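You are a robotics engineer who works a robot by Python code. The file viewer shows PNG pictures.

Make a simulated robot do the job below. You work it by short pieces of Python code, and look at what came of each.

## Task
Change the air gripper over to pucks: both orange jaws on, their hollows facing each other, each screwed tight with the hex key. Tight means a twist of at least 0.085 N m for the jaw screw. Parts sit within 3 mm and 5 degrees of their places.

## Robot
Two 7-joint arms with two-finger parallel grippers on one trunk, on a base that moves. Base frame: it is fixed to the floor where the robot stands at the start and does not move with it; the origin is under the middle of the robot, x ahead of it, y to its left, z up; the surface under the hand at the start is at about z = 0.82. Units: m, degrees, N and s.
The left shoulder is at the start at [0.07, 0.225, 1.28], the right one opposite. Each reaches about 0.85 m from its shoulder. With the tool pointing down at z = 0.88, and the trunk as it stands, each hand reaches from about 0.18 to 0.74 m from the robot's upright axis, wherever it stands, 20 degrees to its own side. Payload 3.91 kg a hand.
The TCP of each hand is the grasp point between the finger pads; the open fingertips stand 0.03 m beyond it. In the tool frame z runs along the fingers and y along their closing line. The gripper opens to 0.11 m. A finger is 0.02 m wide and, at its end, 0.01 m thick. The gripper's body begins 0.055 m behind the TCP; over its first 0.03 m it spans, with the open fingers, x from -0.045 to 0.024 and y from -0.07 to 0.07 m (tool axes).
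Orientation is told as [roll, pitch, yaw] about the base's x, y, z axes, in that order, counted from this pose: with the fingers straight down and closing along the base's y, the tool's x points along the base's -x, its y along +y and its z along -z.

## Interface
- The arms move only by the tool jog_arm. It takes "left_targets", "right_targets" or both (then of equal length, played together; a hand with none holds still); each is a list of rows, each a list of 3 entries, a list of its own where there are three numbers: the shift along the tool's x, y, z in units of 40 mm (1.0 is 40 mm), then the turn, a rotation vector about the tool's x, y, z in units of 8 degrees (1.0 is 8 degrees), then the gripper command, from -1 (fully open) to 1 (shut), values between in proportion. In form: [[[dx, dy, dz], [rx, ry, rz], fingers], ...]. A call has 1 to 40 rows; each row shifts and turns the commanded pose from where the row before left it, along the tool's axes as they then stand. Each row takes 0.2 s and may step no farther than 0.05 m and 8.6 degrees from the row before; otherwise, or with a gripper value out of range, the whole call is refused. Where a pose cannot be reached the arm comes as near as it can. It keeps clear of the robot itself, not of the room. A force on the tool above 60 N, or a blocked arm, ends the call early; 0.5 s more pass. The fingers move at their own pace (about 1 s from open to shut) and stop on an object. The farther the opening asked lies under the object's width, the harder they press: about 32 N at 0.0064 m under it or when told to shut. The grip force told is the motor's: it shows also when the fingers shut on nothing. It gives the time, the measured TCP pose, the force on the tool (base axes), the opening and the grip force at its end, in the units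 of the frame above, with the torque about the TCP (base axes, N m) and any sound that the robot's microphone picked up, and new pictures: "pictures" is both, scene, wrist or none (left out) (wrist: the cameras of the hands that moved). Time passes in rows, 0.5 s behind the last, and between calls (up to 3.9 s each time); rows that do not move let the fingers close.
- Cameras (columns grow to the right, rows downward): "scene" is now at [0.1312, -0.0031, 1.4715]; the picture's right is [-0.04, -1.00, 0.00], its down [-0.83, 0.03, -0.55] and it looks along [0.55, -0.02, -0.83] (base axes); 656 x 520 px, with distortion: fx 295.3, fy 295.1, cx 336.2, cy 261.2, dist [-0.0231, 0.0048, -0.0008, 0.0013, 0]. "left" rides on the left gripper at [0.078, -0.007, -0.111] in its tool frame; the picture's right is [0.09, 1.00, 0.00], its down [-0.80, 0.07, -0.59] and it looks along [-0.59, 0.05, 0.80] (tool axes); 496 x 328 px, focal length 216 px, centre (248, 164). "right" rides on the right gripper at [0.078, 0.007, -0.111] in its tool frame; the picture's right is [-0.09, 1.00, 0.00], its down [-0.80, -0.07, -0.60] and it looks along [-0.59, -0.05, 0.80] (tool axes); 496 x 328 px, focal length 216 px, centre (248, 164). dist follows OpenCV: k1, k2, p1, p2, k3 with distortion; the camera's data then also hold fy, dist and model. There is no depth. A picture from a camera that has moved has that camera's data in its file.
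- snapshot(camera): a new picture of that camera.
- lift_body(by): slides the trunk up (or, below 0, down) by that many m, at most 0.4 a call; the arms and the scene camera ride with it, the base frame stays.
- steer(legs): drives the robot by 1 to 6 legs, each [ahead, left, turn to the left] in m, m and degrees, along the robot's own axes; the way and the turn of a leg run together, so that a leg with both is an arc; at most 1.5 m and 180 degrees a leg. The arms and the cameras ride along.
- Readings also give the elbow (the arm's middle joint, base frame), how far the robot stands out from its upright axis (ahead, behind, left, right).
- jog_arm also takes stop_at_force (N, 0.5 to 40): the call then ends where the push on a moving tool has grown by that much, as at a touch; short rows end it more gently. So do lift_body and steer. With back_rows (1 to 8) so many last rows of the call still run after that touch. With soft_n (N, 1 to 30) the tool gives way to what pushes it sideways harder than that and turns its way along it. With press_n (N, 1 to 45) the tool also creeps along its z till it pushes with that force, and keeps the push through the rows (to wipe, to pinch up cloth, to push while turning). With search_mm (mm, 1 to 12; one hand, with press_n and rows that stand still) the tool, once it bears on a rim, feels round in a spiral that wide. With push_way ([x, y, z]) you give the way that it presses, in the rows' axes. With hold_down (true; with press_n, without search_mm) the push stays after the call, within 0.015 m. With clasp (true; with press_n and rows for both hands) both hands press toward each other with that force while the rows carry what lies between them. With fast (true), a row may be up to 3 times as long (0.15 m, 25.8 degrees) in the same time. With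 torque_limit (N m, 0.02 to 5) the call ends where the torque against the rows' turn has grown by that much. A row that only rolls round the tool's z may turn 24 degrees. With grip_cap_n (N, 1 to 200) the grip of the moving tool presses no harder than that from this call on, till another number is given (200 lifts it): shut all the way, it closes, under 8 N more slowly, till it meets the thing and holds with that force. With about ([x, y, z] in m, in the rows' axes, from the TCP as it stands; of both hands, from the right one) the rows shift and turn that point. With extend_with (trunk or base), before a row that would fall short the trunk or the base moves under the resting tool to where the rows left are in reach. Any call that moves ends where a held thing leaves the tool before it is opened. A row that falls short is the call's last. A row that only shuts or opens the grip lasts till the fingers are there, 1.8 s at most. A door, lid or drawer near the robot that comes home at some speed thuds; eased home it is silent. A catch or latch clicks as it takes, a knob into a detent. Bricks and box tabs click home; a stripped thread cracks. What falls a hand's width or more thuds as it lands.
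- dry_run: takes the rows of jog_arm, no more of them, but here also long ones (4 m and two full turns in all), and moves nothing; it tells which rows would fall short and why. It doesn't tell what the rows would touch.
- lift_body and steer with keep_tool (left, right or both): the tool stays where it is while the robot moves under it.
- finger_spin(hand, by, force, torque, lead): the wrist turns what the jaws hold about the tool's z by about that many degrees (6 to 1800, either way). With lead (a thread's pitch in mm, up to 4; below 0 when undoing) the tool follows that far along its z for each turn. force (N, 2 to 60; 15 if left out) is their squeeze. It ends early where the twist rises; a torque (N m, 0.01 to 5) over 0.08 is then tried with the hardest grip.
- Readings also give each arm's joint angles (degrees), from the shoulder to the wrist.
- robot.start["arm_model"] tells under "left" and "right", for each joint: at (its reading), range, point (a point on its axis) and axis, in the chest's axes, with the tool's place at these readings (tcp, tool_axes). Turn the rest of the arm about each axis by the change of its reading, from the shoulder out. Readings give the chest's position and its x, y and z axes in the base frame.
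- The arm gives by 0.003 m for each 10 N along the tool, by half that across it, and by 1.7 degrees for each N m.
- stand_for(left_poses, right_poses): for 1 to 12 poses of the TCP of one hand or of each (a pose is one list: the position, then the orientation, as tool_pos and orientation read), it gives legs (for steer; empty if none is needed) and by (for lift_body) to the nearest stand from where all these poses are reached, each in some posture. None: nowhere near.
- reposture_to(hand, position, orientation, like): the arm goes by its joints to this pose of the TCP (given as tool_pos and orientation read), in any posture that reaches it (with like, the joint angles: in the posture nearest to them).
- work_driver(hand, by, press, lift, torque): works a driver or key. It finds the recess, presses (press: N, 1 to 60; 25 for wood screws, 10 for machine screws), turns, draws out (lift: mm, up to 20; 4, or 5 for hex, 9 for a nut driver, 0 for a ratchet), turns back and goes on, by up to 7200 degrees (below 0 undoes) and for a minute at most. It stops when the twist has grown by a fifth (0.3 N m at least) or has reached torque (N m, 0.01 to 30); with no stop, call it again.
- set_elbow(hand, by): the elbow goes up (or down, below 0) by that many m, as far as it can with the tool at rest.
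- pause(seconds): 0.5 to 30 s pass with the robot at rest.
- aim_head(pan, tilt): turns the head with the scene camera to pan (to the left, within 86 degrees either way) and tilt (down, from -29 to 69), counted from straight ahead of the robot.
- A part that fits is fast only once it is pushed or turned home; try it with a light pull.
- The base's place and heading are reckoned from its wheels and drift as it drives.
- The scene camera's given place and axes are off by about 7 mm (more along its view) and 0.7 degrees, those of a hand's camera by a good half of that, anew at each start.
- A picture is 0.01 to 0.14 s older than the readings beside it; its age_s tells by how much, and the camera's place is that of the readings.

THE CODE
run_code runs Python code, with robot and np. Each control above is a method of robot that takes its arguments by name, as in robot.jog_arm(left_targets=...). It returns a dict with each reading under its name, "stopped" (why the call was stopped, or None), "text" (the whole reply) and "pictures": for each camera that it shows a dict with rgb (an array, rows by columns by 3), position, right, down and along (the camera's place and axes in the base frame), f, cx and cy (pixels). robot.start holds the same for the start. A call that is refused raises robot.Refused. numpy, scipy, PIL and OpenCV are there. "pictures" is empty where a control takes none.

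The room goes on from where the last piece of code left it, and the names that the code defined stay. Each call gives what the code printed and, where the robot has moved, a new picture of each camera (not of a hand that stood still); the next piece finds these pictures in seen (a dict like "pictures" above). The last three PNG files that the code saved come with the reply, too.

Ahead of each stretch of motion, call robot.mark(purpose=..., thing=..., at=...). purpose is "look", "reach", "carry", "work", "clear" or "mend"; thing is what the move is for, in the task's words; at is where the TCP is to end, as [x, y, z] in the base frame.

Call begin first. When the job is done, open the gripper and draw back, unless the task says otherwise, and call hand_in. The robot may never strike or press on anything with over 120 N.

Request:
begin()

```text
The code runs in /workdir/runs/start0.
t: 0.0
left_tool_pos: [0.4699, 0.1822, 1.1501]
left_orientation: [-0.1, 0.1, 0.0]
left_ft_force: [-0.3, 0.6, 0.4]
left_moment: [0.02, 0.01, 0.01]
left_opening: 0.1101
left_gripper_force: 0.0
left_joint angles: [128.0, 38.6, -114.2, 104.5, -83.8, 28.0, 151.2]
left_elbow: [0.2685, 0.3995, 1.427]
right_tool_pos: [0.417, -0.1496, 1.1087]
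right_orientation: [0.0, 0.1, -0.1]
right_ft_force: [-0.1, -0.1, 0.8]
right_moment: [0.0, 0.04, -0.03]
right_opening: 0.11
right_gripper_force: 0.1
right_joint angles: [119.2, 41.0, -105.5, 117.2, -83.7, 21.1, 164.4]
right_elbow: [0.2806, -0.4079, 1.3939]
trunk travel left (down, up): [-0.775, 0.165]
robot x, y, heading: [-0.0017, 0.0024, -0.1]
stands out: [0.521, 0.265, 0.474, 0.478]
chest position: [0.0051, 0.0014, 1.2803]
chest axes: [[1.0, 0.0, -0.0041], [0.0, 1.0, -0.0001], [0.0041, 0.0001, 1.0]]
head pan, tilt: [-2.4, 56.3]
at 0 s; pictures: scene, right, left
```

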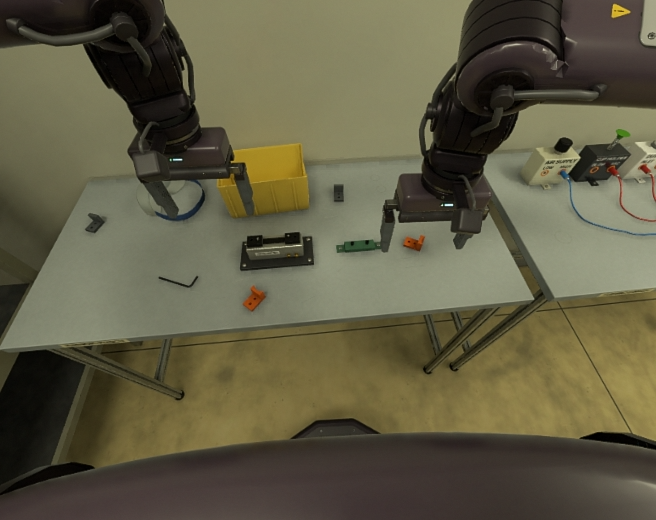

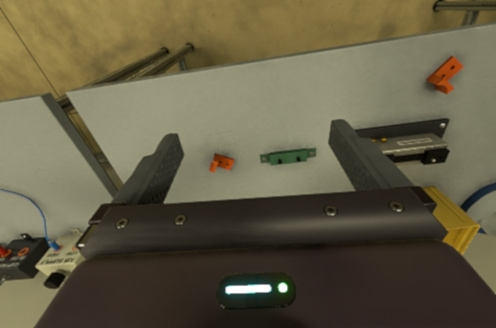

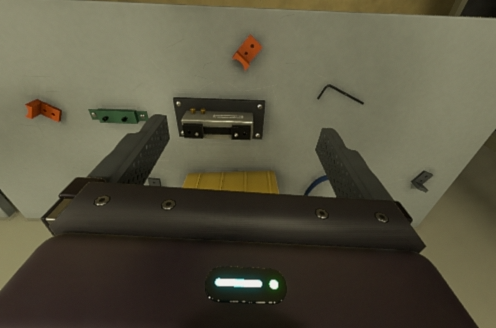

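```python
import numpy as np, cv2, json
from PIL import Image
print(robot.start.keys())
for k,v in robot.start['pictures'].items():
    print(k,{a:(b if a!='rgb' else b.shape) for a,b in v.items()})
print(robot.start['arm_model'])
print(robot.start['text'])
def crop(p,box,s,name):
    im=Image.fromarray(p['rgb']).crop(box)
    im=im.resize((im.width*s,im.height*s),Image.BICUBIC); im.save(name)
P=robot.start['pictures']
crop(P['scene'],(140,170,440,320),4,'a.png')
crop(P['left'],(10,20,380,150),4,'b.png')
crop(P['right'],(190,40,490,190),4,'c.png')
print([m for m in dir(robot) if not m.startswith('_')])
```

```text
dict_keys(['stopped', 'text', 't', 'left_tool_pos', 'left_orientation', 'left_ft_force', 'left_moment', 'left_opening', 'left_gripper_force', 'left_joint angles', 'left_elbow', 'right_tool_pos', 'right_orientation', 'right_ft_force', 'right_moment', 'right_opening', 'right_gripper_force', 'right_joint angles', 'right_elbow', 'trunk travel left (down, up)', 'robot x, y, heading', 'stands out', 'chest position', 'chest axes', 'head pan, tilt', 'pictures', 'arm_model'])
scene {'position': array([ 0.1312, -0.0031,  1.4715]), 'right': array([-4.170e-02, -9.991e-01,  2.000e-04]), 'down': array([-0.8335,  0.0346, -0.5515]), 'along': array([ 0.551 , -0.0232, -0.8342]), 'f': 295.3, 'cx': 336.2, 'cy': 261.2, 'fy': 295.1, 'dist': array([-0.0231,  0.0048, -0.0008,  0.0013,  0.    ]), 'model': 'radial', 'age_s': 0.038, 'rgb': (520, 656, 3)}
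right {'position': array([ 0.3388, -0.1431,  1.2205]), 'right': array([ 8.860e-02,  9.961e-01, -2.000e-04]), 'down': array([ 0.8013, -0.0711,  0.5941]), 'along': array([ 0.5917, -0.0528, -0.8044]), 'f': 215.7, 'cx': 248.0, 'cy': 164.0, 'age_s': 0.028, 'rgb': (328, 496, 3)}
left {'position': array([0.391 , 0.1753, 1.2608]), 'right': array([-0.0874,  0.9962,  0.0016]), 'down': array([0.8008, 0.0693, 0.5948]), 'along': array([ 0.5925,  0.0532, -0.8039]), 'f': 215.7, 'cx': 248.0, 'cy': 164.0, 'age_s': 0.029, 'rgb': (328, 496, 3)}
{'left': {'at': [128.01, 38.62, -114.24, 104.49, -83.78, 28.05, 151.16], 'range': [[-66.0, 170.0], [-23.0, 147.0], [-147.0, 147.0], [2.0, 144.0], [-84.0, 84.0], [-115.0, 115.0], [-172.0, 172.0]], 'point': [[0.0648, 0.1549, 0.0005], [0.0648, 0.2249, 0.0005], [0.12, 0.2811, 0.044], [0.2629, 0.3979, 0.1462], [0.428, 0.1653, 0.1294], [0.4593, 0.1824, 0.0634], [0.4597, 0.1824, 0.0084]], 'axis': [[0.0, -1.0, -0.0001], [-0.619, 0.0, 0.7854], [-0.6137, -0.6241, -0.4837], [0.3632, 0.3209, -0.8747], [-0.7696, -0.426, -0.4757], [-0.4828, 0.8757, -0.0032], [-0.007, -0.0003, 1.0]], 'slides': [False, False, False, False, False, False, False], 'tcp': [0.4607, 0.1824, -0.1266], 'tool_axes': [[-1.0, -0.0004, -0.007], [-0.0004, 1.0, 0.0003], [0.007, 0.0003, -1.0]]}, 'right': {'at': [119.24, 40.97, -105.5, 117.18, -83.74, 21.08, 164.42], 'range': [[-66.0, 170.0], [-23.0, 147.0], [-147.0, 147.0], [2.0, 144.0], [-84.0, 84.0], [-115.0, 115.0], [-172.0, 172.0]], 'point': [[0.0648, -0.1551, 0.0005], [0.0648, -0.2251, 0.0004], [0.1239, -0.2841, 0.0339], [0.2756, -0.4072, 0.1135], [0.3807, -0.1424, 0.0923], [0.4072, -0.1497, 0.0225], [0.4076, -0.1497, -0.0325]], 'axis': [[0.0, -1.0, -0.0001], [0.492, 0.0, -0.8706], [0.6574, -0.6557, 0.3715], [-0.3216, 0.2017, 0.9251], [0.8961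, -0.2509, 0.3662], [0.269, 0.9631, 0.0014], [0.0071, -0.0005, -1.0]], 'slides': [False, False, False, False, False, False, False], 'tcp': [0.4086, -0.1498, -0.1675], 'tool_axes': [[-1.0, 0.0004, -0.0071], [0.0004, 1.0, -0.0005], [0.0071, -0.0005, -1.0]]}}
t: 0.0
left_tool_pos: [0.4699, 0.1822, 1.1501]
left_orientation: [-0.1, 0.1, 0.0]
left_ft_force: [-0.3, 0.6, 0.4]
left_moment: [0.02, 0.01, 0.01]
left_opening: 0.1101
left_gripper_force: 0.0
left_joint angles: [128.0, 38.6, -114.2, 104.5, -83.8, 28.0, 151.2]
left_elbow: [0.2685, 0.3995, 1.427]
right_tool_pos: [0.417, -0.1496, 1.1087]
right_orientation: [0.0, 0.1, -0.1]
right_ft_force: [-0.1, -0.1, 0.8]
right_moment: [0.0, 0.04, -0.03]
right_opening: 0.11
right_gripper_force: 0.1
right_joint angles: [119.2, 41.0, -105.5, 117.2, -83.7, 21.1, 164.4]
right_elbow: [0.2806, -0.4079, 1.3939]
trunk travel left (down, up): [-0.775, 0.165]
robot x, y, heading: [-0.0017, 0.0024, -0.1]
stands out: [0.521, 0.265, 0.474, 0.478]
chest position: [0.0051, 0.0014, 1.2803]
chest axes: [[1.0, 0.0, -0.0041], [0.0, 1.0, -0.0001], [0.0041, 0.0001, 1.0]]
head pan, tilt: [-2.4, 56.3]
['Refused', 'start']
at 0 s; pictures: a.png, b.png, c.png
```

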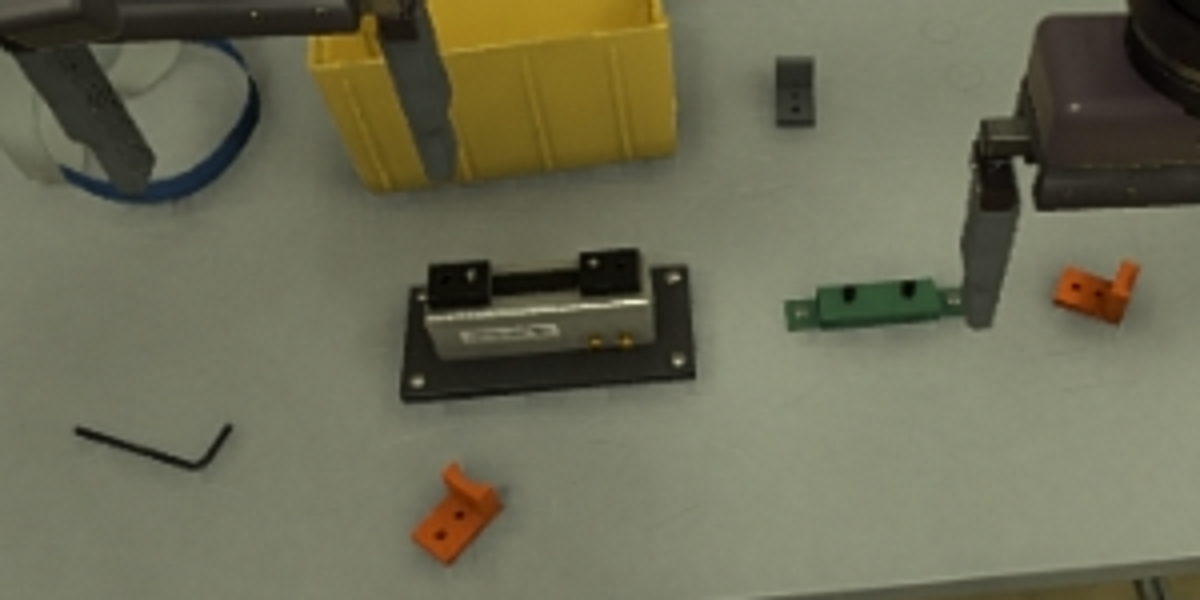

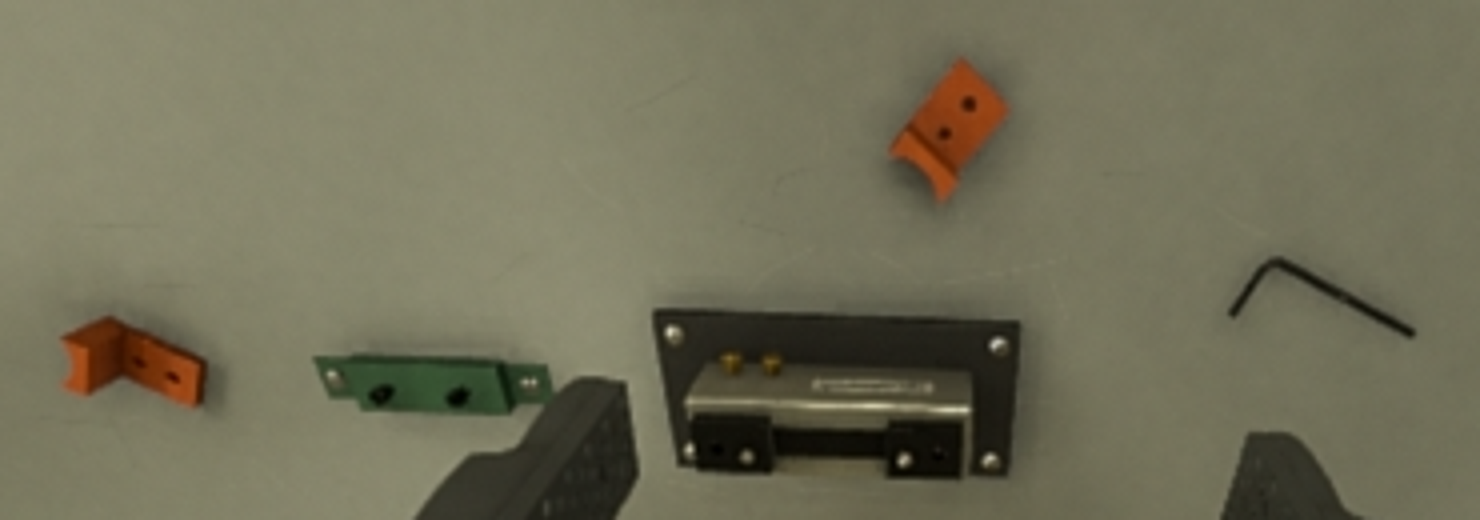

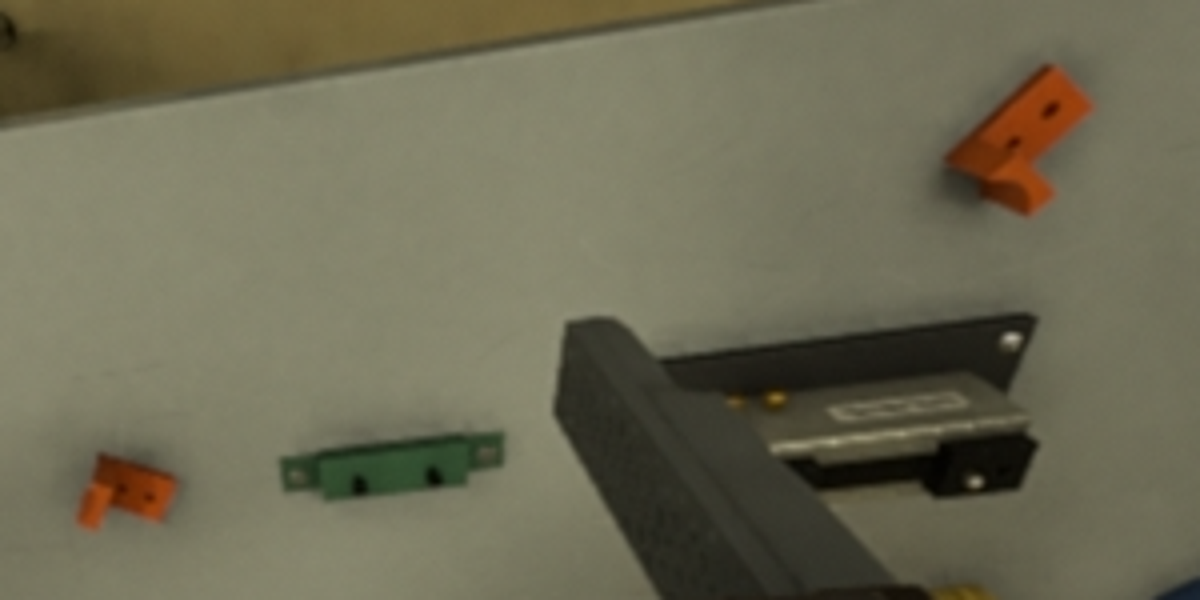

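```python
from scipy.spatial.transform import Rotation as Rot
from scipy.optimize import least_squares
from PIL import ImageDraw
def camR(p):
    M=np.array([p['right'],p['down'],p['along']]).T
    u,s,vt=np.linalg.svd(M); return u@vt
def proj(p,X):
    X=np.atleast_2d(np.array(X,float)); c=(X-p['position'])@camR(p)
    x=c[:,0]/c[:,2]; y=c[:,1]/c[:,2]
    if 'dist' in p:
        k1,k2,p1,p2,k3=p['dist']; r2=x*x+y*y; k=1+k1*r2+k2*r2**2+k3*r2**3
        x,y=x*k+2*p1*x*y+p2*(r2+2*x*x), y*k+p1*(r2+2*y*y)+2*p2*x*y
    return np.c_[p['f']*x+p['cx'],p.get('fy',p['f'])*y+p['cy']]
def ray(p,uv):
    x=(uv[0]-p['cx'])/p['f']; y=(uv[1]-p['cy'])/p.get('fy',p['f'])
    if 'dist' in p:
        K=np.array([[p['f'],0,p['cx']],[0,p['fy'],p['cy']],[0,0,1]])
        x,y=cv2.undistortPoints(np.array([[uv]],float),K,np.array(p['dist']))[0,0]
    d=camR(p)@np.array([x,y,1.]); return d/np.linalg.norm(d)
def onz(p,uv,z):
    d=ray(p,uv); return p['position']+d*(z-p['position'][2])/d[2]
def tri(obs):
    A=np.zeros((3,3));b=np.zeros(3)
    for p,uv in obs:
        d=ray(p,uv);M=np.eye(3)-np.outer(d,d);A+=M;b+=M@p['position']
    X=np.linalg.solve(A,b)
    return X,[np.round(proj(p,X)[0]-uv,1) for p,uv in obs]
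def avg(cam,n=8):
    ps=[robot.snapshot(camera=cam) for i in range(n)]
    ps=[q['pictures'][cam] for q in ps]
    p=dict(ps[-1]); p['rgb']=np.mean([q['rgb'].astype(float) for q in ps],0); return p
def zoom(p,box,s,gamma=1.0,pts=None,grid=10,lines=None):
    x0,y0,x1,y1=box
    a=np.clip(p['rgb'].astype(float)/255,0,1)**gamma*255
    a=a[y0:y1,x0:x1].astype(np.float32)
    a=cv2.resize(a,None,fx=s,fy=s,interpolation=cv2.INTER_CUBIC)
    im=Image.fromarray(np.clip(a,0,255).astype(np.uint8)); d=ImageDraw.Draw(im)
    T=lambda u,v:((u-x0+.5)*s,(v-y0+.5)*s)
    if grid:
        for u in range(-(-x0//grid)*grid,x1,grid):
            d.line([T(u,y0-.5),(T(u,0)[0],8)],fill=(255,255,0)); d.text((T(u,0)[0]+2,8),str(u),fill=(255,255,0))
        for v in range(-(-y0//grid)*grid,y1,grid):
            d.line([(0,T(0,v)[1]),(8,T(0,v)[1])],fill=(255,255,0)); d.text((10,T(0,v)[1]-5),str(v),fill=(255,255,0))
    if pts is not None:
        for u,v in pts:
            a_,b_=T(u,v); d.line([(a_-4,b_),(a_+4,b_)],fill=(0,255,255)); d.line([(a_,b_-4),(a_,b_+4)],fill=(0,255,255))
    if lines is not None:
        for L in lines: d.line([T(u,v) for u,v in L],fill=(0,255,255))
    return im
def tile(ims,name,cols=None):
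    cols=cols or len(ims); rows=-(-len(ims)//cols)
    w=max(i.width for i in ims);h=max(i.height for i in ims)
    o=Image.new('RGB',(w*cols,h*rows))
    for k,i in enumerate(ims): o.paste(i,((k%cols)*w,(k//cols)*h))
    o.save(name)
S0=avg('scene');L0=avg('left');R0=avg('right')
print(S0['position'],L0['position'],R0['position'])
zoom(S0,(230,222,330,322),10,.7).save('a.png')
zoom(L0,(165,25,285,145),9,.7).save('b.png')
zoom(R0,(350,45,470,175),8,.7).save('c.png')
```

```text
[ 0.1312 -0.0031  1.4715] [0.391  0.1753 1.2608] [ 0.3388 -0.1431  1.2205]
at 0 s; pictures: a.png, b.png, c.png
```

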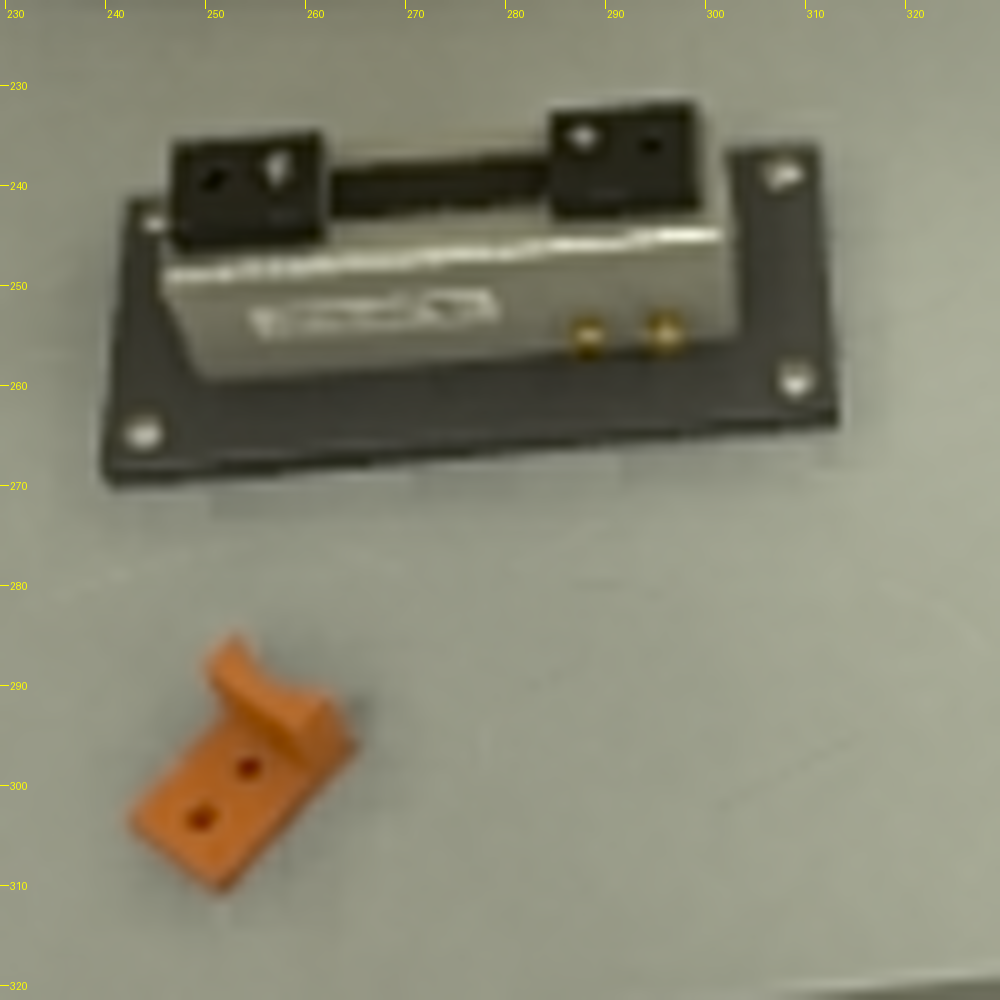

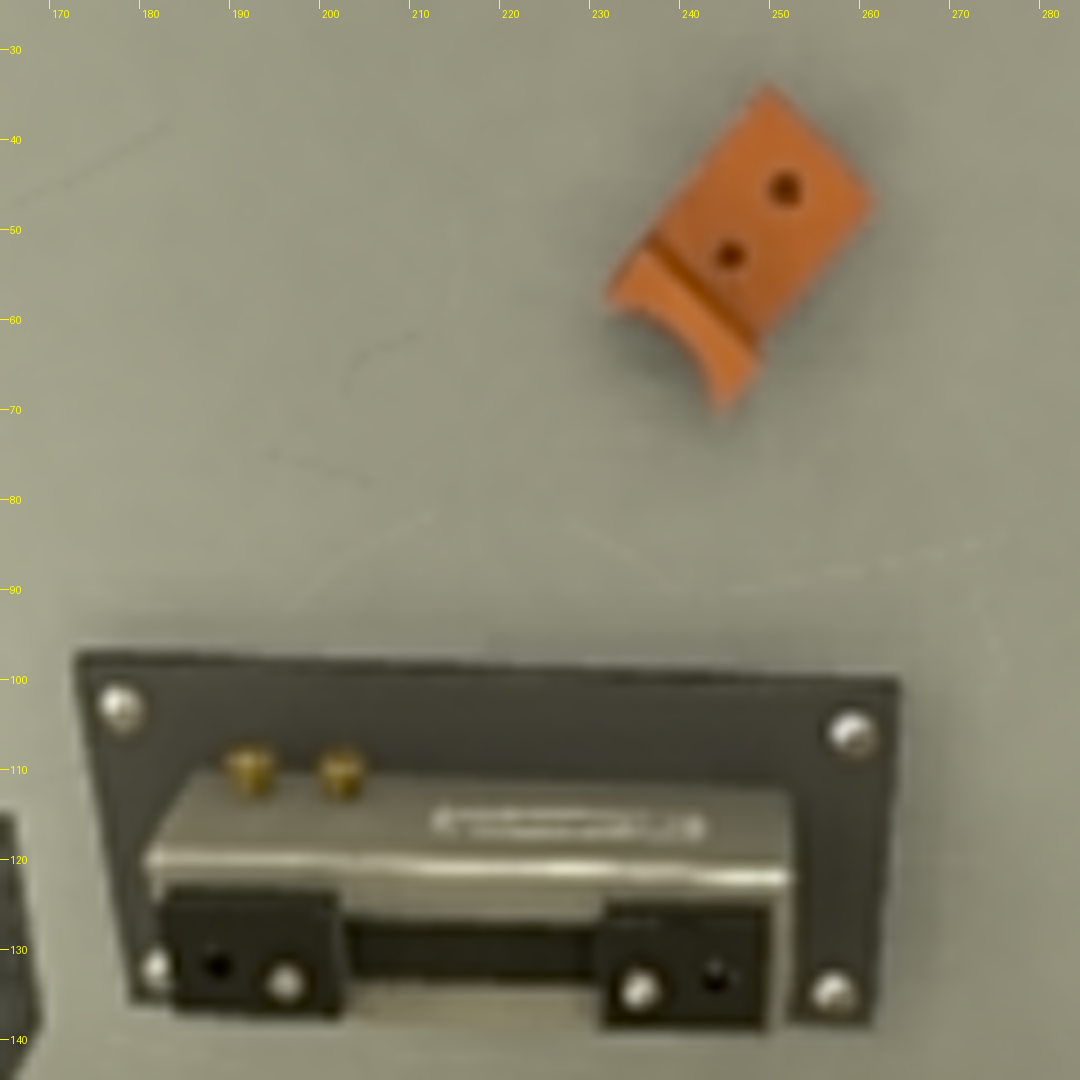

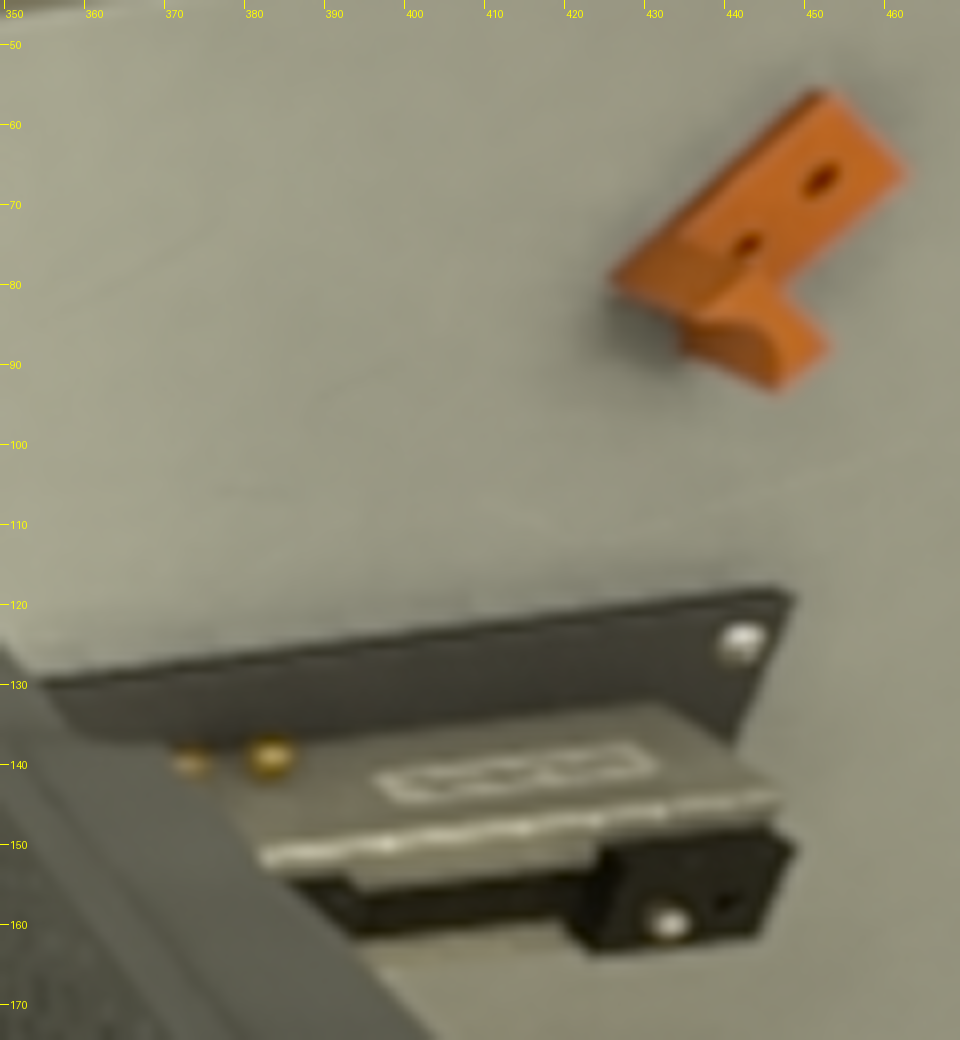

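```python
tile([zoom(S0,(330,225,430,265),12,.7),zoom(L0,(20,92,150,132),9,.7),zoom(R0,(205,140,320,180),10,.7)],'a.png',1)
tile([zoom(S0,(152,266,206,296),16,.7),zoom(L0,(312,78,370,110),16,.7)],'b.png',1)
for n,o in dict(
 j1screw=[(S0,(249.6,303.3)),(L0,(251.8,45.5)),(R0,(452.1,67))],
 j1pin=[(S0,(254.3,298.2)),(L0,(245.7,52.9)),(R0,(443,75))],
 j1cornerA=[(S0,(242.3,303.2)),(L0,(262,47)),(R0,(463.2,66.2))],
 j1cornerB=[(S0,(251.5,309.6)),(L0,(250,33.7)),(R0,(453,55.8))],
 j1tipA=[(S0,(253,284.7)),(L0,(244.6,70.8)),(R0,(446.5,94))],
 j1tipB=[(S0,(262.3,291)),(L0,(231.5,57.8)),(R0,(434.5,85))],
 holeL=[(S0,(250.8,239.4)),(L0,(244,133.2)),(R0,(440.3,157.2))],
 pinL=[(S0,(257.3,237.6)),(L0,(235.7,134.7)),(R0,(433.3,159.9))],
 holeR=[(S0,(294.5,236)),(L0,(188.9,131.9))],
 pinR=[(S0,(287.8,235)),(L0,(196.4,133.7))],
 boltNL=[(S0,(243.9,264.8)),(L0,(259.3,106)),(R0,(442.2,124.5))],
 boltNR=[(S0,(309,259.7)),(L0,(178,103.3))],
 boltFR=[(S0,(307.7,239)),(L0,(182.2,132))],
 boltFL=[(S0,(245,243.8)),(L0,(257.1,134.8))],
 ).items():
    X,e=tri(o); print(n,np.round(X,4),e)
```

```text
j1screw [0.4483 0.1898 0.8307] [array([ 0.6, -2.2]), array([1.1, 0. ]), array([-0. , -3.2])]
j1pin [0.4606 0.1798 0.8315] [array([ 0.5, -2. ]), array([ 1. , -0.1]), array([-0.1, -2.7])]
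j1cornerA [0.449  0.2077 0.8306] [array([ 0.4, -2. ]), array([ 1., -0.]), array([-0.1, -2.9])]
j1cornerB [0.4313 0.1843 0.8296] [array([ 0.3, -1.8]), array([0.8, 0.3]), array([-0., -3.])]
j1tipA [0.4854 0.1801 0.8546] [array([ 0.6, -2.1]), array([ 1.1, -0.2]), array([-0. , -2.8])]
j1tipB [0.4681 0.156  0.8524] [array([ 0.9, -1.9]), array([1.1, 0.6]), array([ 0.6, -3.4])]
holeL [0.5892 0.187  0.895 ] [array([ 0.9, -1.3]), array([0.7, 0.4]), array([ 0.6, -2.1])]
pinL [0.5902 0.1709 0.9005] [array([ 0.5, -1.4]), array([0.4, 0.1]), array([ 0.2, -2. ])]
holeR [0.5949 0.0811 0.8924] [array([ 0.2, -0.5]), array([ 0.3, -0.6])]
pinR [0.5935 0.0968 0.8991] [array([ 0.2, -0.5]), array([ 0.4, -0.7])]
boltNL [0.5546 0.2152 0.8366] [array([ 0.7, -1.8]), array([ 0.9, -0.1]), array([ 0.1, -2.2])]
boltNR [0.5637 0.0488 0.8316] [array([ 0.4, -0.7]), array([ 0.6, -0.9])]
boltFR [0.626  0.0528 0.8387] [array([ 0.2, -0.5]), array([ 0.3, -0.6])]
boltFL [0.6143 0.2177 0.8442] [array([ 0.8, -1. ]), array([ 1.1, -1.2])]
at 0 s; pictures: a.png, b.png
```

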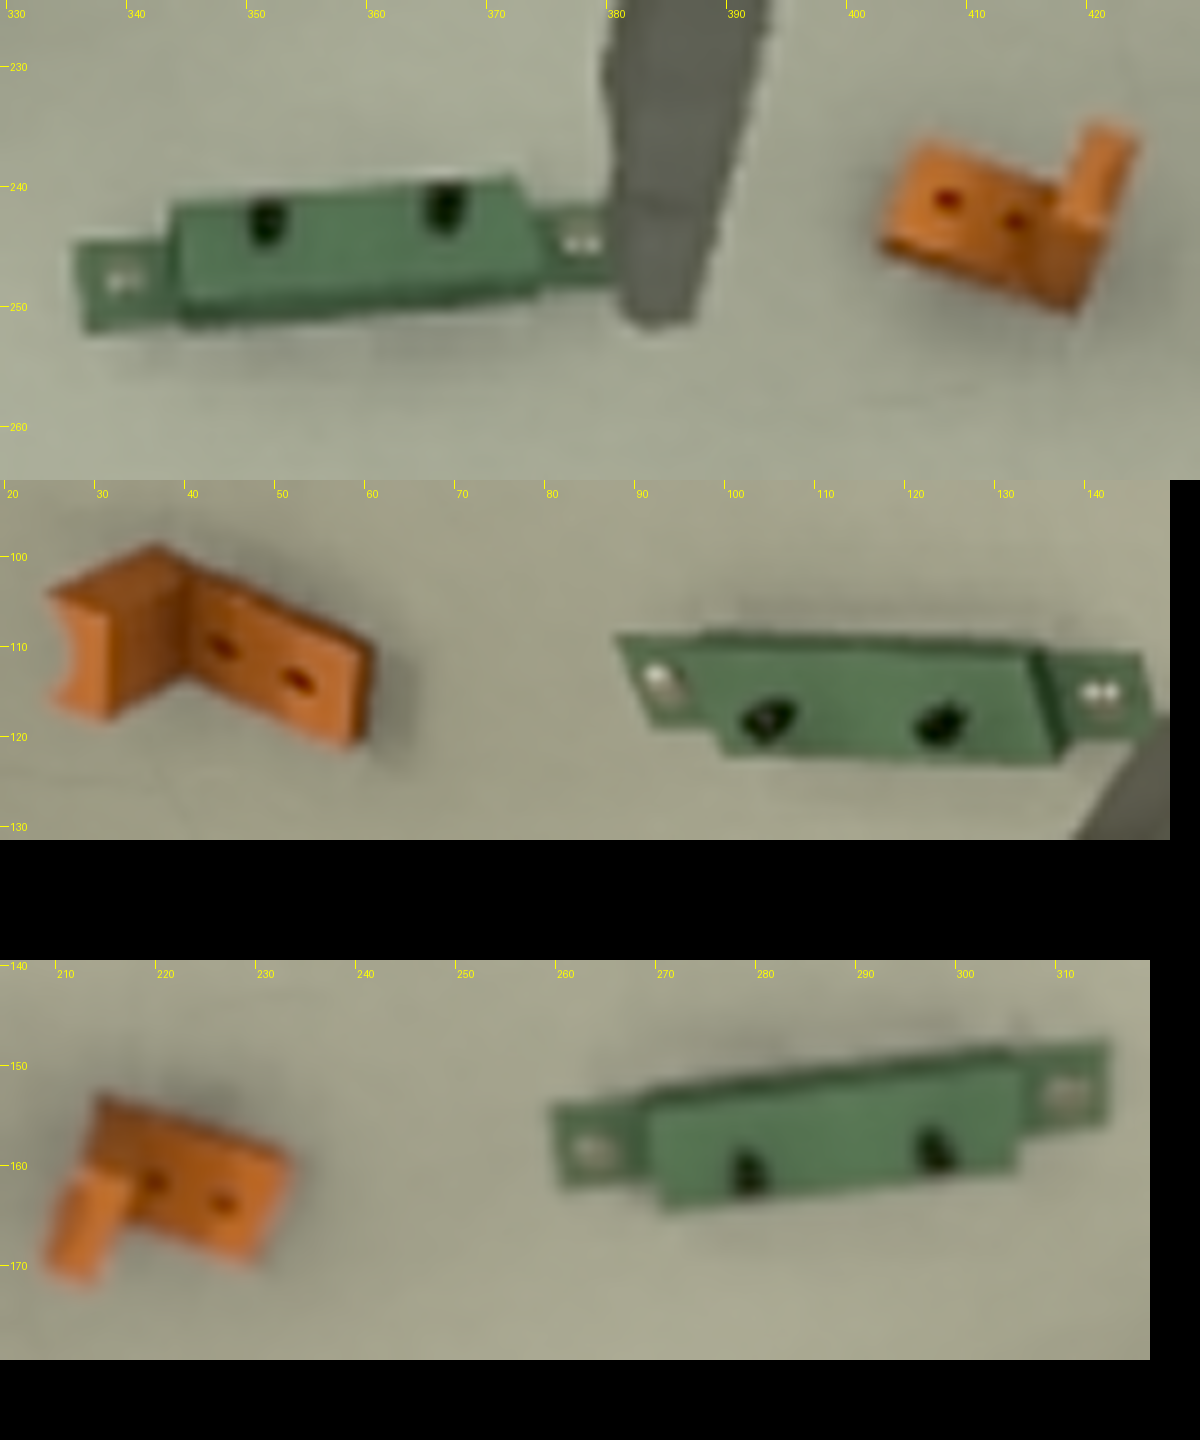

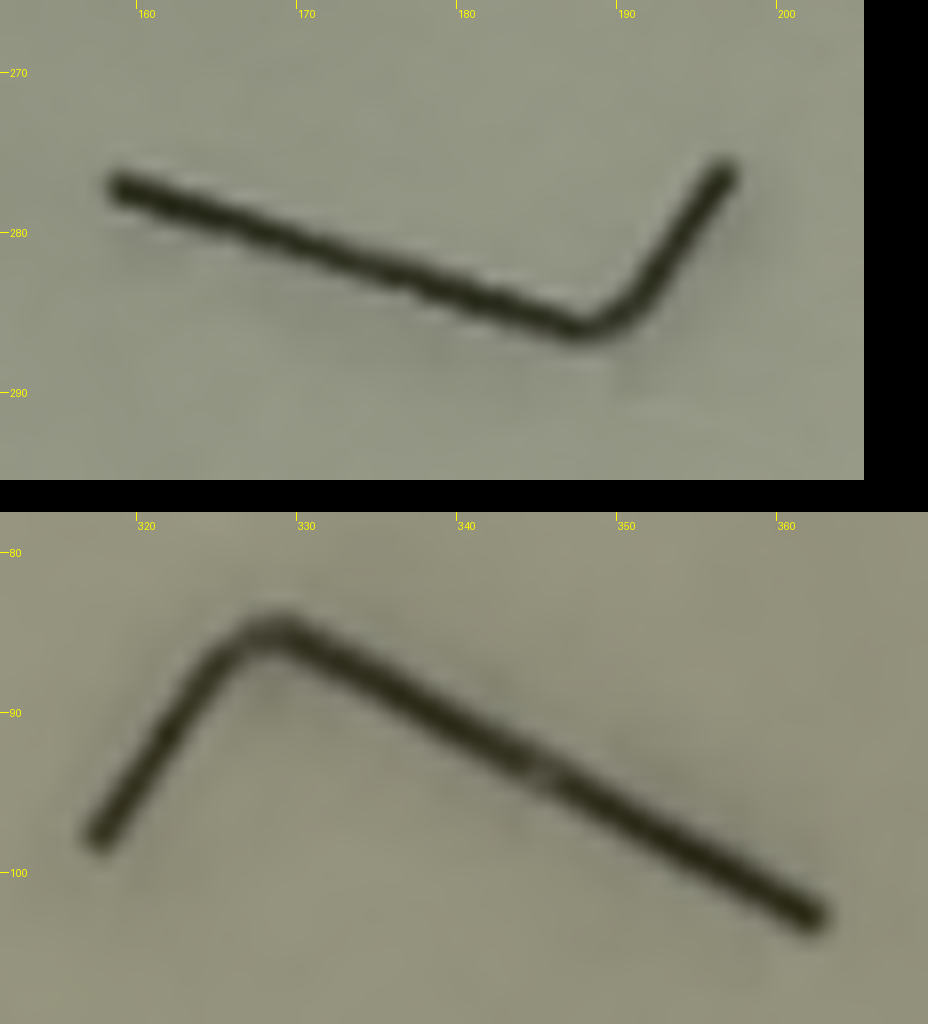

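```python
views={'S0':('scene',S0),'L0':('left',L0),'R0':('right',R0)}
obs={}
def add(n,**kw):
    obs.setdefault(n,{}).update(kw)
add('j1screw',S0=(249.6,303.3),L0=(251.8,45.5),R0=(452.1,67))
add('j1pin',S0=(254.3,298.2),L0=(245.7,52.9),R0=(443,75))
add('j1cA',S0=(242.3,303.2),L0=(262,47),R0=(463.2,66.2))
add('j1cB',S0=(251.5,309.6),L0=(250,33.7),R0=(453,55.8))
add('j1tA',S0=(253,284.7),L0=(244.6,70.8),R0=(446.5,94))
add('j1tB',S0=(262.3,291),L0=(231.5,57.8),R0=(434.5,85))
add('holeL',S0=(250.8,239.4),L0=(244,133.2),R0=(440.3,157.2))
add('pinL',S0=(257.3,237.6),L0=(235.7,134.7),R0=(433.3,159.9))
add('holeR',S0=(294.5,236),L0=(188.9,131.9))
add('pinR',S0=(287.8,235),L0=(196.4,133.7))
add('boltNL',S0=(243.9,264.8),L0=(259.3,106),R0=(442.2,124.5))
add('boltNR',S0=(309,259.7),L0=(178,103.3))
add('boltFR',S0=(307.7,239),L0=(182.2,132))
add('boltFL',S0=(245,243.8),L0=(257.1,134.8))
add('j2screw',S0=(408.5,241.1),L0=(52.7,113.8),R0=(226.8,163.9))
add('j2pin',S0=(414.2,242.8),L0=(44.3,110.1),R0=(220,161.7))
add('scrL',S0=(351.8,242.6),L0=(123.8,118.8),R0=(298.1,159.3))
add('scrR',S0=(366.7,241.4),L0=(104.6,118.5),R0=(279.4,161.3))
add('gNL',S0=(336.4,252.2),L0=(146.3,110.7),R0=(315.6,147.2))
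add('gbL',S0=(339.8,247.7),L0=(141.9,115.5),R0=(311,152.7))
add('gbR',S0=(378,244.7),L0=(93.4,114),R0=(264,158.5))
add('keyTip',S0=(158.2,277),L0=(363,103.2))
add('keyShort',S0=(197.2,275.5),L0=(317.2,98.6))
add('keyElb',S0=(189.8,286.8),L0=(327.2,83.7))
def corr(p,c):
    q=dict(p);R=camR(p); R2=R@Rot.from_rotvec(c[3:6]).as_matrix()
    q['position']=p['position']+R@c[:3]; q['right'],q['down'],q['along']=R2.T; return q
CN=['scene','left','right']
def BA(extra=None,sig=0.35,verbose=True):
    names=list(obs); X0=[tri([(views[v][1],uv) for v,uv in obs[n].items()])[0] for n in names]
    def unpack(x): return {c:x[6*i:6*i+6] for i,c in enumerate(CN)},{n:x[18+3*i:21+3*i] for i,n in enumerate(names)}
    def f(x):
        C,X=unpack(x); V={k:corr(p,C[c]) for k,(c,p) in views.items()}; r=[]
        for n in names:
            for v,uv in obs[n].items(): r+=list((proj(V[v],X[n])[0]-uv)/sig)
        r+=list(C['scene']/np.r_[.004,.004,.007,[np.radians(.5)]*3])
        for c in CN[1:]: r+=list(C[c]/np.r_[.0025,.0025,.004,[np.radians(.3)]*3])
        if extra: r+=list(extra(X))
        return np.array(r)
    s=least_squares(f,np.r_[np.zeros(18),np.ravel(X0)],x_scale=0.001)
    C,X=unpack(s.x); V={k:corr(p,C[c]) for k,(c,p) in views.items()}
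    if verbose:
        for c in C: print(c,np.round(C[c][:3]*1e3,1),np.round(np.degrees(C[c][3:]),2))
        for n in names: print(n,np.round(X[n],4),{v:np.round(proj(V[v],X[n])[0]-uv,1).tolist() for v,uv in obs[n].items()})
    return C,X
def ex(X):
    r=[]
    for g in (['j1screw','j1pin','j1cA','j1cB','j2screw','j2pin'],['holeL','holeR'],['pinL','pinR'],['scrL','scrR'],['keyTip','keyShort','keyElb'],['boltNL','boltNR','boltFR','boltFL']):
        z=np.array([X[n][2] for n in g]); r+=list((z-z.mean())/.0003)
    r.append((X['j1screw'][2]-X['keyTip'][2]-.004)/.002)
    r.append((X['keyTip'][2]-.8215)/.004)
    return r
C,X=BA(ex)
n=np.linalg.norm
print(n(X['keyTip']-X['keyElb']),n(X['keyShort']-X['keyElb']),n(X['j1screw']-X['j1pin']),n(X['j1cA']-X['j1cB']),n(X['j1cA']-X['j1tA']),n(X['holeL']-X['holeR']))
```

```text
scene [-1.5 -1.1  9. ] [0.24 0.12 0.1 ]
left [ 1.4  1.2 -0.1] [-0.12  0.17 -0.28]
right [-2.2 -1.7 -1.2] [ 0.23 -0.28 -0.  ]
j1screw [0.4507 0.1896 0.8273] {'S0': [0.0, -0.1], 'L0': [0.1, 0.0], 'R0': [-0.1, -0.1]}
j1pin [0.4632 0.18   0.8273] {'S0': [-0.0, 0.1], 'L0': [0.2, -0.1], 'R0': [-0.2, 0.2]}
j1cA [0.4513 0.2077 0.8273] {'S0': [-0.2, 0.1], 'L0': [-0.1, -0.0], 'R0': [-0.1, 0.0]}
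j1cB [0.4333 0.1838 0.8272] {'S0': [-0.2, 0.3], 'L0': [-0.4, 0.1], 'R0': [0.2, 0.1]}
j1tA [0.4883 0.1803 0.8506] {'S0': [0.0, -0.3], 'L0': [0.1, -0.2], 'R0': [-0.1, 0.0]}
j1tB [0.4709 0.1557 0.8481] {'S0': [0.6, 0.0], 'L0': [0.1, 0.5], 'R0': [0.2, -0.5]}
holeL [0.5945 0.1884 0.8883] {'S0': [0.1, 0.2], 'L0': [0.1, 0.1], 'R0': [0.0, -0.0]}
pinL [0.5954 0.1722 0.8942] {'S0': [-0.3, -0.0], 'L0': [-0.1, -0.2], 'R0': [-0.1, 0.1]}
holeR [0.6013 0.0813 0.8883] {'S0': [-0.1, -0.1], 'L0': [-0.1, -0.0]}
pinR [0.6005 0.097  0.8942] {'S0': [-0.1, -0.1], 'L0': [-0.0, -0.1]}
boltNL [0.5586 0.2162 0.831 ] {'S0': [-0.1, -0.1], 'L0': [-0.0, -0.2], 'R0': [-0.0, 0.2]}
boltNR [0.5683 0.0492 0.831 ] {'S0': [-0.1, -0.4], 'L0': [-0.0, -0.3]}
boltFR [0.635  0.0524 0.8311] {'S0': [0.2, 0.0], 'L0': [0.2, -0.0]}
boltFL [0.6264 0.2206 0.8311] {'S0': [0.4, -0.1], 'L0': [0.4, -0.1]}
j2screw [ 0.6187 -0.2207  0.8273] {'S0': [0.0, 0.1], 'L0': [0.0, 0.0], 'R0': [0.0, 0.0]}
j2pin [ 0.6117 -0.2349  0.8272] {'S0': [0.0, 0.2], 'L0': [-0.1, 0.0], 'R0': [0.1, 0.2]}
scrL [ 0.6093 -0.0643  0.8417] {'S0': [-0.1, 0.1], 'L0': [-0.0, 0.2], 'R0': [-0.1, -0.1]}
scrR [ 0.6118 -0.1041  0.8417] {'S0': [-0.2, 0.0], 'L0': [-0.1, -0.1], 'R0': [-0.1, 0.1]}
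gNL [ 0.5959 -0.0233  0.8205] {'S0': [0.0, -0.2], 'L0': [0.0, -0.1], 'R0': [-0.0, -0.0]}
gbL [ 0.6065 -0.0331  0.8247] {'S0': [0.1, 0.1], 'L0': [-0.0, 0.1], 'R0': [0.1, -0.1]}
gbR [ 0.6126 -0.1364  0.8246] {'S0': [-0.1, -0.1], 'L0': [-0.0, 0.1], 'R0': [-0.1, -0.2]}
keyTip [0.5359 0.433  0.8231] {'S0': [0.2, -0.0], 'L0': [0.1, -0.0]}
keyShort [0.5356 0.3342 0.8231] {'S0': [-0.1, 0.2], 'L0': [-0.1, 0.1]}
keyElb [0.504  0.3455 0.8231] {'S0': [-0.0, -0.0], 'L0': [-0.0, -0.0]}
0.09306881914903949 0.033560373765365366 0.015801781432911496 0.029959523127149824 0.05165643520255127 0.10730491616631081
at 0 s; pictures: none, as the robot has not moved
```

```python
RREF=np.diag([-1.,1,-1])
def Rof(o): return Rot.from_euler('xyz',o,degrees=True).as_matrix()@RREF
def oof(R): return Rot.from_matrix(R@RREF).as_euler('xyz',degrees=True)
def Ryaw(y): return Rof([0,0,y])
def Rhor(th):  # fingers level toward heading th, tool x down
    z=np.array([np.cos(np.radians(th)),np.sin(np.radians(th)),0]);x=np.array([0,0,-1.]);return np.c_[x,np.cross(z,x),z]
Lp=[[.475,.171,.86,0,0,-37],[.596,.157,.925,0,0,-86],[.53,.42,.852,0,0,-110],[.47,.15,.97]+list(oof(Rhor(-60)))]
Rp=[[.605,-.248,.86,0,0,-116],[.6,.11,.925,0,0,94],[.61,-.064,.87,0,0,94],[.5945,.188,.93,0,0,94],[.5945,.188,1.0,0,0,94],[.5945,.188,1.0,0,0,180],[.485,.125,1.04,0,0,30]]
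r=robot.stand_for(left_poses=Lp,right_poses=Rp); print(r['text'])
for uv in [(0,347),(200,333),(330,319),(530,300)]: print(onz(corr(S0,C['scene']),uv,.821))
for uv in [(232,217),(308,208)]: print('bin',onz(corr(S0,C['scene']),uv,.821))
print('base nose',onz(S0,(335,419),.25))
zoom(L0,(80,100,200,200),8,.6).save('a.png')
zoom(S0,(370,190,490,260),9,.7).save('b.png')
```

```text
solution.py:74: UserWarning: Gimbal lock detected. Setting third angle to zero since it is not possible to uniquely determine all angles.
legs: [[0.15, 0.15, 0.0]]
by: 0.0
[0.36692252 0.74289389 0.821     ]
[0.3836359  0.29603521 0.821     ]
[4.05453704e-01 1.00739147e-04 8.21000000e-01]
[ 0.43193212 -0.48600629  0.821     ]
bin [0.73436909 0.27604183 0.821     ]
bin [0.76016678 0.054127   0.821     ]
base nose [ 0.24141326 -0.00315252  0.25      ]
at 0 s; pictures: scene, a.png, b.png
```

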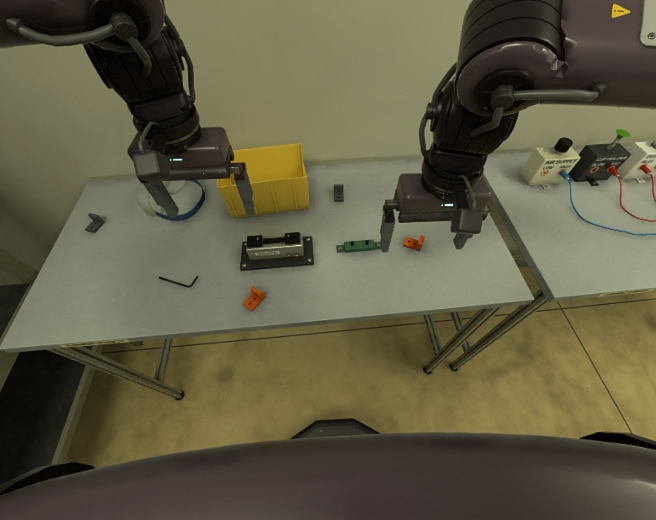

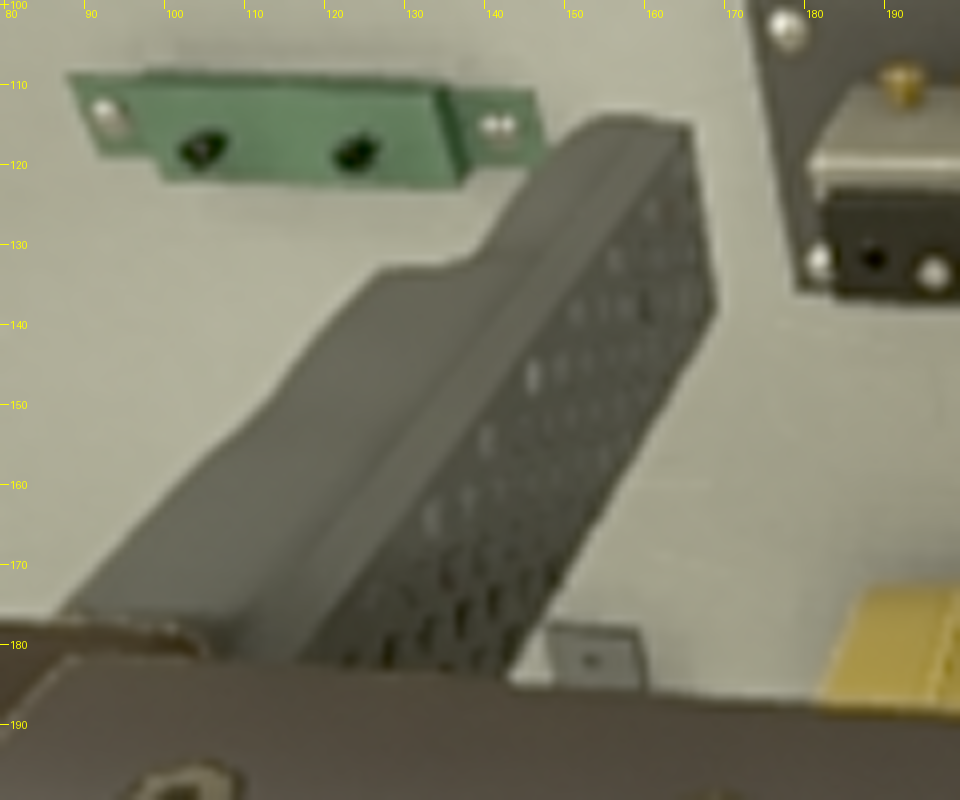

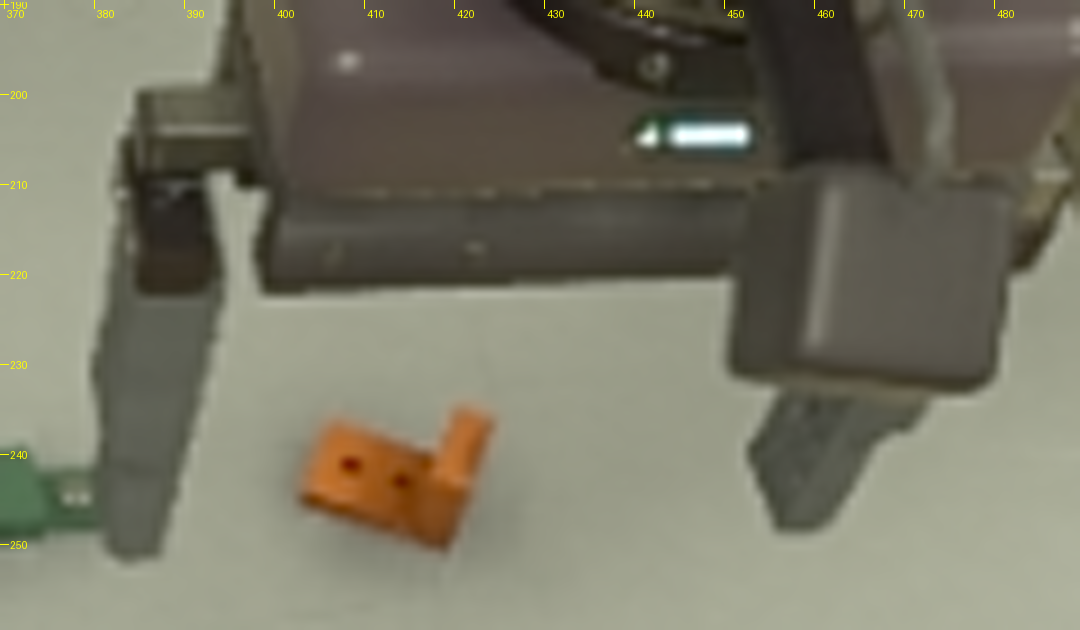

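```python
AM=robot.start['arm_model']
def fk(hand,q):
    m=AM[hand]; R=np.eye(3); t=np.zeros(3); pts=[]
    for i in range(7):
        a=np.array(m['axis'][i]);a=a/np.linalg.norm(a);p=np.array(m['point'][i])
        pts.append(R@p+t)
        Ri=Rot.from_rotvec(a*np.radians(q[i]-m['at'][i])).as_matrix()
        t=R@(p-Ri@p)+t; R=R@Ri
    A=np.array(m['tool_axes']).T
    return R@np.array(m['tcp'])+t,R@A,pts
def ikbest(hand,pos,R,chest,n=12,q0=None):
    m=AM[hand];rg=np.array(m['range']);mid=rg.mean(1);half=(rg[:,1]-rg[:,0])/2
    rng=np.random.default_rng(0);best=None
    for k in range(n):
        s=np.array(m['at']) if (k==0 and q0 is None) else (np.array(q0) if k==0 else mid+half*rng.uniform(-.7,.7,7))
        s=np.clip(s,rg[:,0]+1,rg[:,1]-1)
        def f(q):
            p,A,_=fk(hand,q)
            return np.r_[(p+chest-pos)*1000,np.degrees(Rot.from_matrix(A@R.T).as_rotvec())*3,((q-mid)/half)**4*.5]
        o=least_squares(f,s,bounds=(rg[:,0],rg[:,1]),max_nfev=60)
        if best is None or o.cost<best.cost: best=o
    q=best.x; return np.round(q),round(float(np.linalg.norm(best.fun[:6])),1),round(float(np.min(half-abs(q-mid))))
for b in [(.10,.13),(.15,.15)]:
    ch=np.array([b[0]+.007,b[1],1.28]); print(b)
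    for p in Lp: print(' L',np.round(p,2),*ikbest('left',np.array(p[:3]),Rof(p[3:]),ch,2))
    for p in Rp: print(' R',np.round(p,2),*ikbest('right',np.array(p[:3]),Rof(p[3:]),ch,3))
```

```text
(0.1, 0.13)
 L [  0.48   0.17   0.86   0.     0.   -37.  ] [  84.   18. -114.  102.  -65.  -11.  136.] 0.0 19
 L [  0.6    0.16   0.92   0.     0.   -86.  ] [  97.   10. -118.   82.  -64.   10.   77.] 0.0 20
 L [   0.53    0.42    0.85    0.      0.   -110.  ] [  78.   58. -107.   99.  -65.  -10.   20.] 0.0 19
 L [  0.47   0.15   0.97 -60.   -90.     0.  ] [ 20.  59. -81. 118.  23.  15.  37.] 0.0 26
 R [   0.6    -0.25    0.86    0.      0.   -116.  ] [  16.    4.   23.   85.  -14. -102.  106.] 0.0 13
 R [ 0.6   0.11  0.92  0.    0.   94.  ] [  96.    8. -118.   80.  -64.   11.   69.] 0.0 20
 R [ 6.1e-01 -6.0e-02  8.7e-01  0.0e+00  0.0e+00  9.4e+01] [  86.   34. -113.   84.  -65.   -0.   46.] 0.0 19
 R [ 0.59  0.19  0.93  0.    0.   94.  ] [  95.   -5. -117.   69.  -66.   15.   73.] 0.0 18
 R [ 0.59  0.19  1.    0.    0.   94.  ] [ 107.   -5. -119.   76.  -65.   24.   77.] 0.0 18
 R [  0.59   0.19   1.     0.     0.   180.  ] [ 108.   -5. -119.   76.  -64.   25.   -8.] 0.0 18
 R [ 0.48  0.12  1.04  0.    0.   30.  ] [ 116.   13. -112.  111.  -66.   18.  158.] 0.0 14
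(0.15, 0.15)
 L [  0.48   0.17   0.86   0.     0.   -37.  ] [  85.   13. -117.  109.  -65.  -13.  146.] 0.0 19
 L [  0.6    0.16   0.92   0.     0.   -86.  ] [  98.    9. -118.   92.  -63.    7.   87.] 0.0 21
 L [   0.53    0.42    0.85    0.      0.   -110.  ] [  76.   62. -106.  110.  -65.  -16.   26.] 0.0 19
 L [  0.47   0.15   0.97 -60.   -90.     0.  ] [ 17.  59. -86. 123.  27.  13.  29.] 0.0 21
 R [   0.6    -0.25    0.86    0.      0.   -116.  ] [   8.    3.   26.   94.   -7. -103.   96.] 0.0 12
 R [ 0.6   0.11  0.92  0.    0.   94.  ] [  98.   15. -118.   95.  -64.    6.   76.] 0.0 20
 R [ 6.1e-01 -6.0e-02  8.7e-01  0.0e+00  0.0e+00  9.4e+01] [  86.   43. -113.   96.  -65.   -6.   48.] 0.0 19
 R [ 0.59  0.19  0.93  0.    0.   94.  ] [  98.    1. -117.   86.  -64.   10.   81.] 0.0 20
 R [ 0.59  0.19  1.    0.    0.   94.  ] [ 110.    2. -117.   92.  -63.   20.   86.] 0.0 21
 R [  0.59   0.19   1.     0.     0.   180.  ] [ 110.    2. -117.   92.  -63.   20.   -0.] 0.0 21
 R [ 0.48  0.12  1.04  0.    0.   30.  ] [ 117.   17. -110.  123.  -66.   16.  165.] 0.0 7
at 0 s; pictures: none, as the robot has not moved
```

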